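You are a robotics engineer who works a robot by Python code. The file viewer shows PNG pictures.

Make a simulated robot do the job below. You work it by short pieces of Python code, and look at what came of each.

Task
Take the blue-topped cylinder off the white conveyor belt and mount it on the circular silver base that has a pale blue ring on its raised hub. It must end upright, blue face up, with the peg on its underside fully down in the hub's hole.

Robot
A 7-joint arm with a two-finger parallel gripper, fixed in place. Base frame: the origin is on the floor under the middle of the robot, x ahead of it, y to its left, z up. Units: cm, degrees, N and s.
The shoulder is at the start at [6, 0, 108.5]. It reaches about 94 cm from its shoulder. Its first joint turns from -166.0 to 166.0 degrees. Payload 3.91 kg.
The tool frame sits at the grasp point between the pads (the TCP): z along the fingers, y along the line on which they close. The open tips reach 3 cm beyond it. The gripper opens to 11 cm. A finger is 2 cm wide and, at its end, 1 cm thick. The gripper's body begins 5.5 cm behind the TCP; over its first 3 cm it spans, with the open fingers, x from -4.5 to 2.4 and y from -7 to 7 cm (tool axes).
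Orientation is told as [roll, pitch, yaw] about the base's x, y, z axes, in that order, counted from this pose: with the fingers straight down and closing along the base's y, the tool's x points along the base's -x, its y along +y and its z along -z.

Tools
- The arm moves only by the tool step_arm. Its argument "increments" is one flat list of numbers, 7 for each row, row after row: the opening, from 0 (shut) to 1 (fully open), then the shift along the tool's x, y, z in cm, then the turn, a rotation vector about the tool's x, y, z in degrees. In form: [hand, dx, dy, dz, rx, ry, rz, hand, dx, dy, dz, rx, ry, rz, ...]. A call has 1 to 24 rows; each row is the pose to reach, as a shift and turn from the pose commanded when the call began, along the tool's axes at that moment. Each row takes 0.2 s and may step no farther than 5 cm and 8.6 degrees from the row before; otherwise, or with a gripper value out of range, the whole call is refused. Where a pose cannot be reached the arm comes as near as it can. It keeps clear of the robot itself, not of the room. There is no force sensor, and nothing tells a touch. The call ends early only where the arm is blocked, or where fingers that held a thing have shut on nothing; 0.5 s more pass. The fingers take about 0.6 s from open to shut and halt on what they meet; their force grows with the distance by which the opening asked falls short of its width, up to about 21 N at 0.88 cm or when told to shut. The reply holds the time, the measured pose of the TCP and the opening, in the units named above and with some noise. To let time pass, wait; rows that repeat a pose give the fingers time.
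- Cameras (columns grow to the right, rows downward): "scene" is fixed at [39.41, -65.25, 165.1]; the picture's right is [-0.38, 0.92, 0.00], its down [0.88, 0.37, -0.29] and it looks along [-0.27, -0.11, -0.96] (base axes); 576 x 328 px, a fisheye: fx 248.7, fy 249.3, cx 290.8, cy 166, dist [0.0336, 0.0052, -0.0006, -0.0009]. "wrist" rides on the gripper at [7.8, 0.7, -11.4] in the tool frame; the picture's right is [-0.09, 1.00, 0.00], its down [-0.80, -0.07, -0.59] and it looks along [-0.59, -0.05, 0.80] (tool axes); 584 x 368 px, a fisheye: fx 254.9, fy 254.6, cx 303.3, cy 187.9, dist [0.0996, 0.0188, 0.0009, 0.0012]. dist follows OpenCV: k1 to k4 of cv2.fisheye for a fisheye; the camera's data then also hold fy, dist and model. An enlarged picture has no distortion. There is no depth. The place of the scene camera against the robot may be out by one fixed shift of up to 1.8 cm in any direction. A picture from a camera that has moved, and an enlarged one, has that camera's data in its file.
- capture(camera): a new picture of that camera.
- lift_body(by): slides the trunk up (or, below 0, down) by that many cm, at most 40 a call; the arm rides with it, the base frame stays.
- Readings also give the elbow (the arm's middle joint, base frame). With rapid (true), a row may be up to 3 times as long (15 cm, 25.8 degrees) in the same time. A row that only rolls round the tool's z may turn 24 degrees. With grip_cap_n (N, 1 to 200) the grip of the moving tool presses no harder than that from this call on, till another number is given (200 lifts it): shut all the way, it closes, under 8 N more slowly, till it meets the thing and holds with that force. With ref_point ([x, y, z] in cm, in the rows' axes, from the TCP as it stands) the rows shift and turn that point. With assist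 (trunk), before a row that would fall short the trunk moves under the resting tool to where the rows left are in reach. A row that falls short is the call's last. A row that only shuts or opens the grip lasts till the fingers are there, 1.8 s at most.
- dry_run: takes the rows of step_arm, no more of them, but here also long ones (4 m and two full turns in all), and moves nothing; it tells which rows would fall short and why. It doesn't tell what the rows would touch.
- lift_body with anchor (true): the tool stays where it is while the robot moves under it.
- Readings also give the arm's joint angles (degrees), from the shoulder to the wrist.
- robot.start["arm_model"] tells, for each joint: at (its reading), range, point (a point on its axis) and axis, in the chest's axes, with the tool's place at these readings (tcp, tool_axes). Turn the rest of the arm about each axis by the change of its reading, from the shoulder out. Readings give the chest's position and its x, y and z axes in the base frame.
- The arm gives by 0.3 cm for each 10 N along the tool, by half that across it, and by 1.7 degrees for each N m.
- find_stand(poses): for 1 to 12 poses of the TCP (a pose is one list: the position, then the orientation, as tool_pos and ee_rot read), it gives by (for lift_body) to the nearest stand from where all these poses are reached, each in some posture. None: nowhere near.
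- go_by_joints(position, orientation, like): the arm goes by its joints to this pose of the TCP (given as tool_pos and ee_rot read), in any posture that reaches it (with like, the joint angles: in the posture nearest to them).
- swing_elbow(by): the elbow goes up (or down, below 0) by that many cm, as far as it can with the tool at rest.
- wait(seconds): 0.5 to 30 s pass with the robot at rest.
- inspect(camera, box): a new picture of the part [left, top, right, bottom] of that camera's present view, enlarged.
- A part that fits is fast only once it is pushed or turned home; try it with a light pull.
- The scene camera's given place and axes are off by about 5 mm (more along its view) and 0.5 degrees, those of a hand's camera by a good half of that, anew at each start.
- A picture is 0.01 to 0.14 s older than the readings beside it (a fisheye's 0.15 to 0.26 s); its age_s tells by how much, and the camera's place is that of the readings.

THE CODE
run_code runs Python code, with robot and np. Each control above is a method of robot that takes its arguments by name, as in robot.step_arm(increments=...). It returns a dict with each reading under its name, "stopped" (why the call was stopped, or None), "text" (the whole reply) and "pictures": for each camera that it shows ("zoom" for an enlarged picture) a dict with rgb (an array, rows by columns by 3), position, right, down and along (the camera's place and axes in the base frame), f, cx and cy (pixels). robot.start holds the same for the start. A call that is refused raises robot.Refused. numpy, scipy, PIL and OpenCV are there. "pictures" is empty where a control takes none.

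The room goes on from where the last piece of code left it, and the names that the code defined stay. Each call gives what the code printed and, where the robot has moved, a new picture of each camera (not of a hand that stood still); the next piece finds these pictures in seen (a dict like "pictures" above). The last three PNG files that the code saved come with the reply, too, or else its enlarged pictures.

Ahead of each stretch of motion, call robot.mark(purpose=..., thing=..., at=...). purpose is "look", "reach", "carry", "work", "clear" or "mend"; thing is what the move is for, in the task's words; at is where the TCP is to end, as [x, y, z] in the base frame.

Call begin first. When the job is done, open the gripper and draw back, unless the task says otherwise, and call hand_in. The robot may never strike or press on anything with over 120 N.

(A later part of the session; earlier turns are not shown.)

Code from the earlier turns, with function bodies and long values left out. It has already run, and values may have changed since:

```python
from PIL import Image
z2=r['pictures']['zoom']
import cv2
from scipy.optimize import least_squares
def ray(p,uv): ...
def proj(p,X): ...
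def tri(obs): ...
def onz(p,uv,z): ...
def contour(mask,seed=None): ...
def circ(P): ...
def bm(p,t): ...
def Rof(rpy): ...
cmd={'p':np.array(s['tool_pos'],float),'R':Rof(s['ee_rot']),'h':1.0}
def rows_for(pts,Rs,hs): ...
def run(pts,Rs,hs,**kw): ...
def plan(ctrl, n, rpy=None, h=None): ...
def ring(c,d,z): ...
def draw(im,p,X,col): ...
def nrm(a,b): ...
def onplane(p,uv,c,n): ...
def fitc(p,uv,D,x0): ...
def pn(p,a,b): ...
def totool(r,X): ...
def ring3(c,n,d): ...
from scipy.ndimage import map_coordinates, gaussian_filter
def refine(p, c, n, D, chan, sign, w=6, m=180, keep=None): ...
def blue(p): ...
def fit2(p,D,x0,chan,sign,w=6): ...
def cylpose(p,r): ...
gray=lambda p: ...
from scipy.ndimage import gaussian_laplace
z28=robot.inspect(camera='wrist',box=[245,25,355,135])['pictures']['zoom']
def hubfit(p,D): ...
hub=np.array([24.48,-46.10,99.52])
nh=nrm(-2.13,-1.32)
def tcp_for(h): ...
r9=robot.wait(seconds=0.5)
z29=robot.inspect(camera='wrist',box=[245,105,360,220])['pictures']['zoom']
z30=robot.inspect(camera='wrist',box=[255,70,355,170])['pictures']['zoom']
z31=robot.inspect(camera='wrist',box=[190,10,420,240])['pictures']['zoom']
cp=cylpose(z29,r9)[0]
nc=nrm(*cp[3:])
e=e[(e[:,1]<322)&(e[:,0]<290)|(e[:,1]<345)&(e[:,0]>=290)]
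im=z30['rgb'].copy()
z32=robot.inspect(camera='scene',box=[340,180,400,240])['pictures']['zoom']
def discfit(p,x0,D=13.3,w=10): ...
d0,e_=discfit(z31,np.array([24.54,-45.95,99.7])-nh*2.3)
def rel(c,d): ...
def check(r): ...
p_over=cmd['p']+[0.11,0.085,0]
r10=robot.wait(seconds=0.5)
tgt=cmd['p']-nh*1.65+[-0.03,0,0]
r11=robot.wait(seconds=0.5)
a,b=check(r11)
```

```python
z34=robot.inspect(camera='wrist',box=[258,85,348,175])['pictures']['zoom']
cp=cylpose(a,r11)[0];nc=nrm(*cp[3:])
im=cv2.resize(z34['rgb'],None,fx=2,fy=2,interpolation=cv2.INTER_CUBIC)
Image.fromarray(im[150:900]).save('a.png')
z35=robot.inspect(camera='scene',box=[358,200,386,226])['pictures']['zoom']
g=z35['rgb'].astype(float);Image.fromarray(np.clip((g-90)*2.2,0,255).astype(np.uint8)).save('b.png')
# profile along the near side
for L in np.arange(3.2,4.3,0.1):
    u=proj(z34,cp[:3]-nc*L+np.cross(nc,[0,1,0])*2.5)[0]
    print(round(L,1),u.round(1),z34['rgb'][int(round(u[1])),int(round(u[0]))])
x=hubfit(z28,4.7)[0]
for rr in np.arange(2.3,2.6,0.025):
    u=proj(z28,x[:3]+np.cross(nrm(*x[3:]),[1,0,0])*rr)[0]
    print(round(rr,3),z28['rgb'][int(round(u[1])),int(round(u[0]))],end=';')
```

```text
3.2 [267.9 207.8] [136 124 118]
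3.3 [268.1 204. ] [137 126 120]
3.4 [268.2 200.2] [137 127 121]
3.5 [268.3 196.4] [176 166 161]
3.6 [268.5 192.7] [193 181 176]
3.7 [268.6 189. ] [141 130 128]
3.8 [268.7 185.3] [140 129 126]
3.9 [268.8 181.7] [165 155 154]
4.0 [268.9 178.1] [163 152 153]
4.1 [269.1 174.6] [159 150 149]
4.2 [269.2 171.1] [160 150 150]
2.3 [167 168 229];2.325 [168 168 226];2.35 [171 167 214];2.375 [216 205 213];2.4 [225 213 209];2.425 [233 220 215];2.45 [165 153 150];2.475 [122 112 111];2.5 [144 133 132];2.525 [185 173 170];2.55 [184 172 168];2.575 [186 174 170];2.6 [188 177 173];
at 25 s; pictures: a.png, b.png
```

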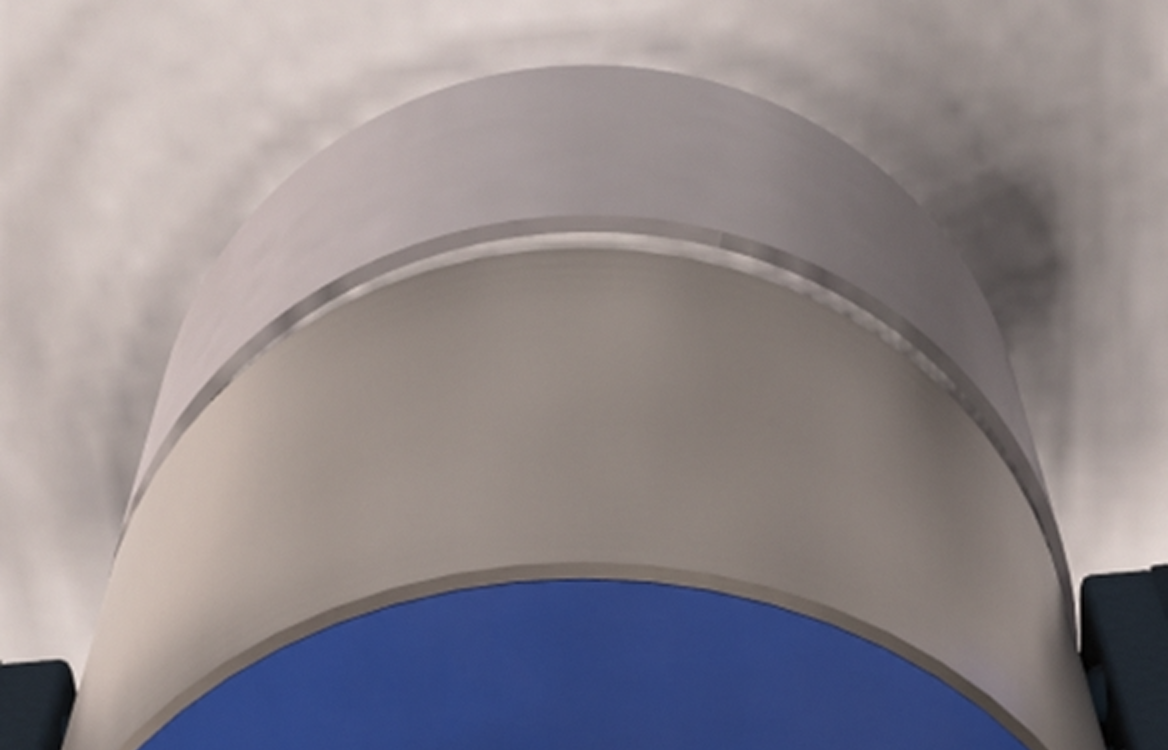

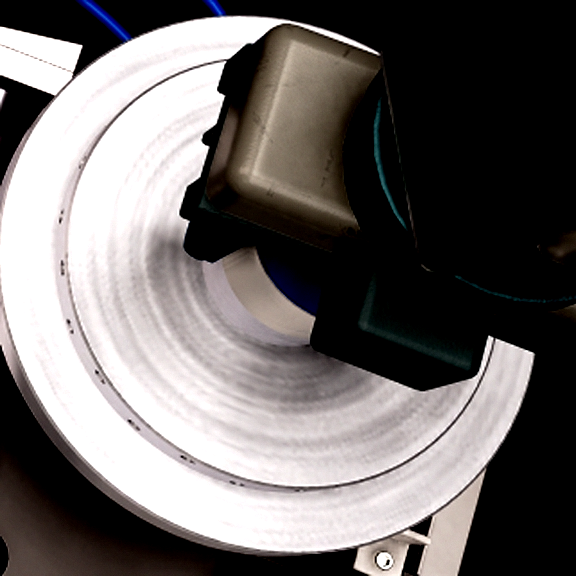

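```python
p_press=cmd['p'].copy()
p_seat=p_press+nh*0.62
tgt=p_seat+nh*0.22
robot.mark(purpose='work',thing='blue-topped cylinder',at=[float(x) for x in tgt.round(1)])
r12=run(*plan([tgt],3))
r12=robot.wait(seconds=0.5)
a,b=check(r12)
```

```text
time_s: 25.9
tool_pos: [24.67, -45.99, 102.88]
ee_rot: [1.4, -1.8, 0.2]
width: 4.89
joint angles: [78.8, 25.7, 12.7, 101.8, -4.0, 53.7, -65.0]
elbow: [10.83, -19.35, 141.23]
joints allow a turn about the tool's z of: [290.0, -150.0]
trunk travel left (down, up): [-53.1, 7.9]
chest position: [-0.03, -0.01, 108.54]
chest axes: [[1.0, 0.0002, 0.0002], [-0.0002, 1.0, 0.0001], [-0.0002, -0.0001, 1.0]]
cyl [ 24.53 -45.94 103.43  -2.16  -1.28] in cam [-0.03 -0.29 13.26] disc [ 24.56 -45.85  97.53] 0.004 rel (np.float64(5.89), array([0.18, 0.05, 0.01])) cmd [ 24.5  -46.05 103.  ]
at 26 s; pictures: scene, wrist, 073_zoom.png, 074_zoom.png
```

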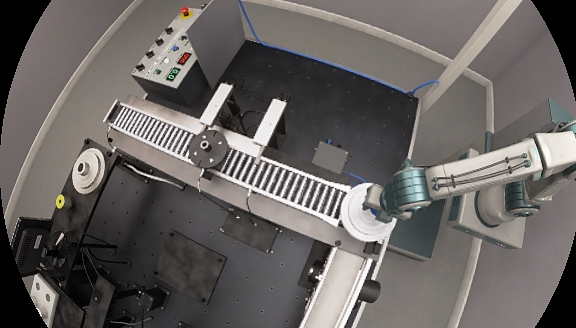

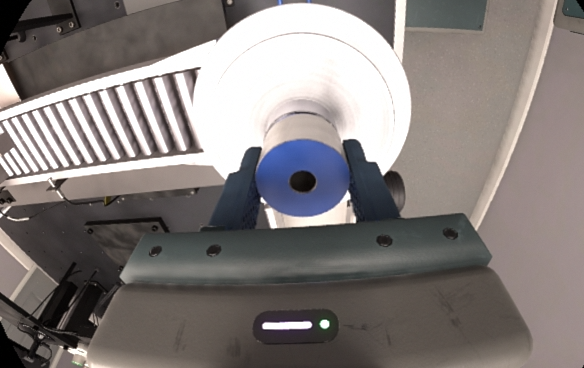

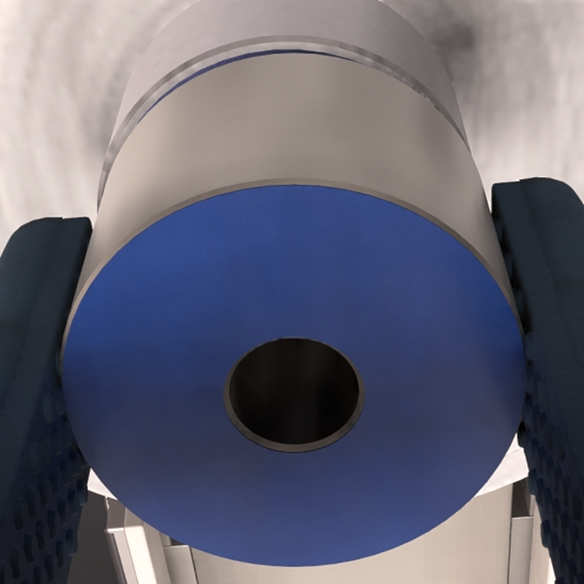

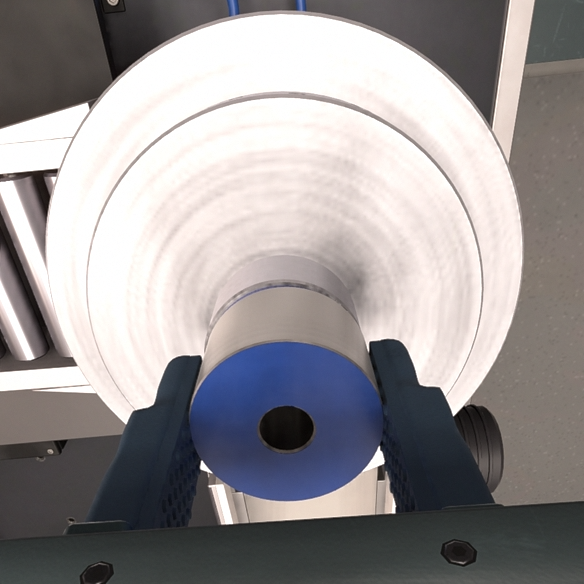

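```python
p_seat=p_seat+[-0.09,-0.03,0]
tgt=p_seat-nh*1.05
robot.mark(purpose='work',thing='blue-topped cylinder',at=[float(x) for x in p_seat.round(1)])
r13=run(*plan([p_seat+nh*0.15,p_seat,tgt],5))
r13=robot.wait(seconds=0.5)
a,b=check(r13)
z33=robot.inspect(camera='scene',box=[345,185,400,240])['pictures']['zoom']
```

```text
time_s: 27.5
tool_pos: [24.73, -46.02, 102.79]
ee_rot: [1.5, -2.1, 0.2]
width: 4.89
joint angles: [78.7, 26.2, 12.7, 101.6, -3.9, 53.5, -65.1]
elbow: [10.59, -19.57, 140.88]
joints allow a turn about the tool's z of: [290.0, -150.0]
trunk travel left (down, up): [-53.1, 7.9]
chest position: [-0.06, 0.13, 108.66]
chest axes: [[1.0, 0.0001, 0.0006], [-0.0001, 1.0, -0.0009], [-0.0006, 0.0009, 1.0]]
cyl [ 25.04 -45.99 102.5   -7.08  -2.05] in cam [ 0.11 -0.35 14.1 ] disc [ 24.58 -45.98  97.52] 0.004 rel (np.float64(4.96), array([0.65, 0.1 , 0.03])) cmd [ 24.46 -46.05 101.73]
at 28 s; pictures: scene, wrist, 078_zoom.png, 079_zoom.png, 080_zoom.png
```

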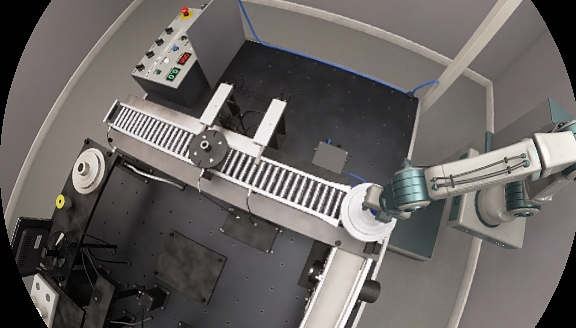

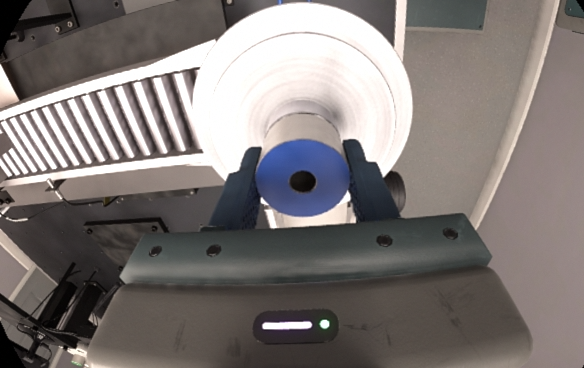

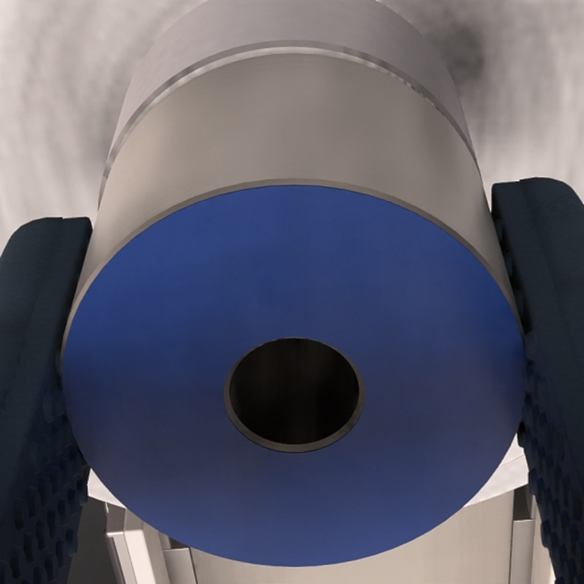

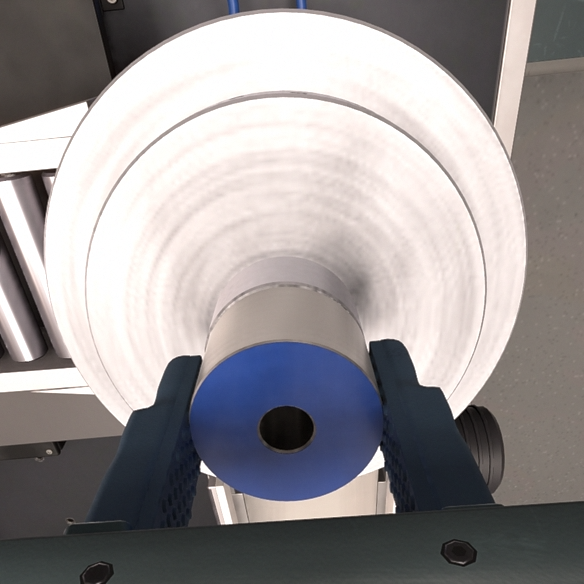

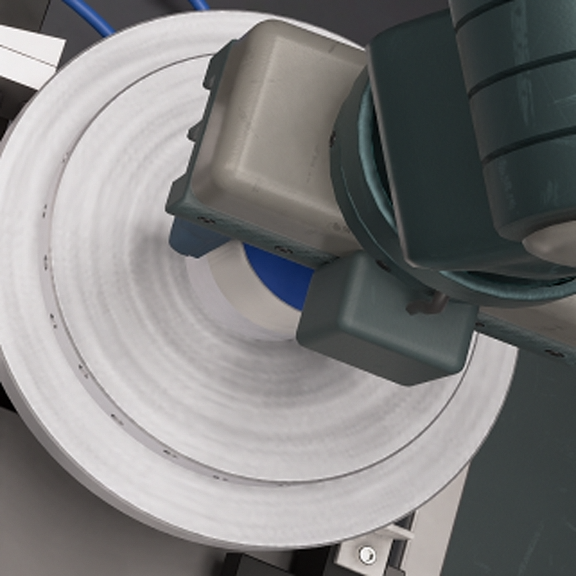

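```python
c,e=fit2(a,4.9,[24.55,-46.05,103.2,-2.2,-1.3],blue(a),-1,w=20);d,_=discfit(b,d0);print(c,e,rel(c[:3],d))
assert abs(rel(c[:3],d)[0]-5.67)<0.08
tgt=p_seat+nh*13+[-3,0,0]
robot.mark(purpose='clear',thing='blue-topped cylinder',at=[float(x) for x in tgt.round(1)])
p0=p_seat-nh*0.1+[0.05,0.03,0]
keep=cmd['p'].copy();cmd['p']=p0
pts,Rs,hs=plan([p0+nh*6,p0+nh*10,tgt],9);cmd['p']=keep
r14=run([p0]*3+list(pts),[Rs[0]]*3+Rs,[0.0,0.0,0.7]+[0.7]*9)
r14=robot.wait(seconds=0.5)
w=robot.capture(camera='wrist')['pictures']['wrist'];uv=proj(w,hub+nh*1.5)[0]
z36=robot.inspect(camera='wrist',box=[int(uv[0]-50),int(uv[1]-50),int(uv[0]+50),int(uv[1]+50)])['pictures']['zoom']
z37=robot.inspect(camera='scene',box=[325,170,415,250])['pictures']['zoom']
for p,x0 in((z36,[24.5,-46,103.2,-2,-1.3]),(z37,[23.5,-47,103,-2,-1.3])):
    print(fit2(p,4.9,fitc(p,contour(bm(p,50))[0],4.9,x0)[0],blue(p),-1))
print('hub in scene',hubfit(z2,4.7))
```

```text
[ 24.56 -46.11 103.2   -2.32  -1.37] 0.001 (np.float64(5.68), array([0.19, 0.  , 0.01]))
time_s: 30.9
tool_pos: [21.04, -46.41, 115.76]
ee_rot: [1.4, -2.1, 0.2]
width: 7.69
joint angles: [82.1, 17.2, 11.4, 92.0, -1.0, 71.9, -71.1]
elbow: [8.67, -14.68, 143.93]
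joints allow a turn about the tool's z of: [250.0, -110.0]
trunk travel left (down, up): [-53.1, 7.9]
chest position: [0.04, -0.12, 108.74]
chest axes: [[1.0, 0.0, 0.0], [0.0, 1.0, 0.0002], [0.0, -0.0002, 1.0]]
(array([ 24.56, -46.23, 103.28,  -2.12,  -1.27]), np.float64(0.001))
(array([ 23.54, -47.13, 102.72,  -2.08,  -1.8 ]), np.float64(0.0021))
hub in scene (array([ 23.49, -46.96,  98.94,  -2.05,  -1.94]), np.float64(0.0021))
at 31 s; pictures: scene, wrist, 085_zoom.png, 086_zoom.png
```

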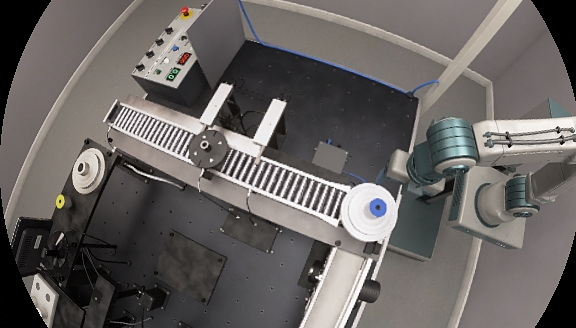

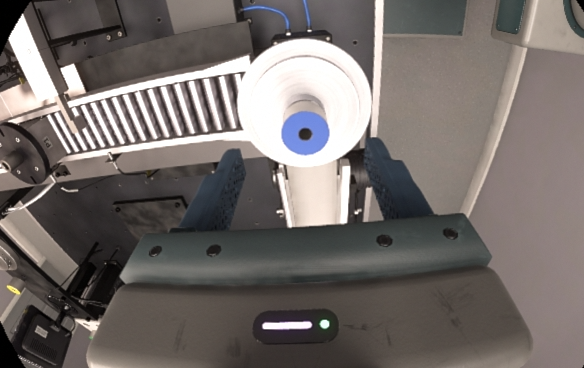

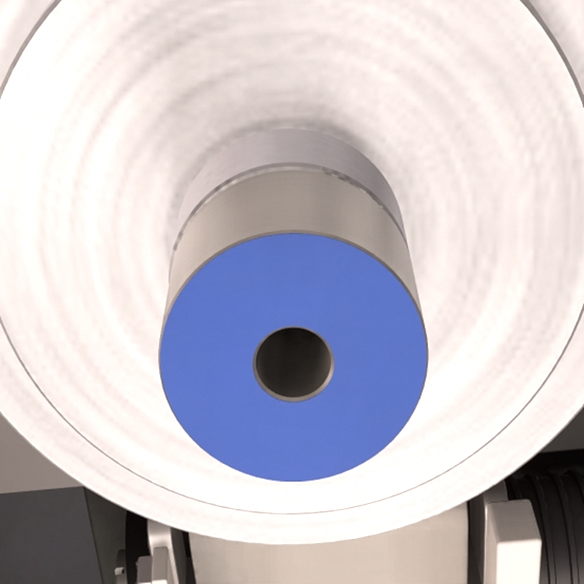

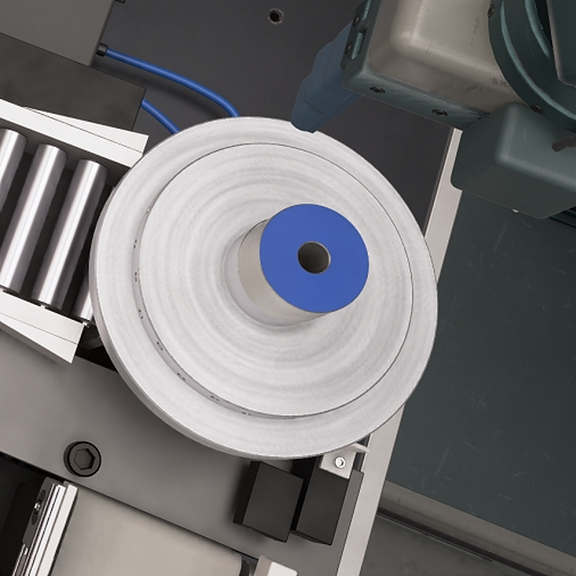

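Request:
hand_in()

```text
Handed in.
```

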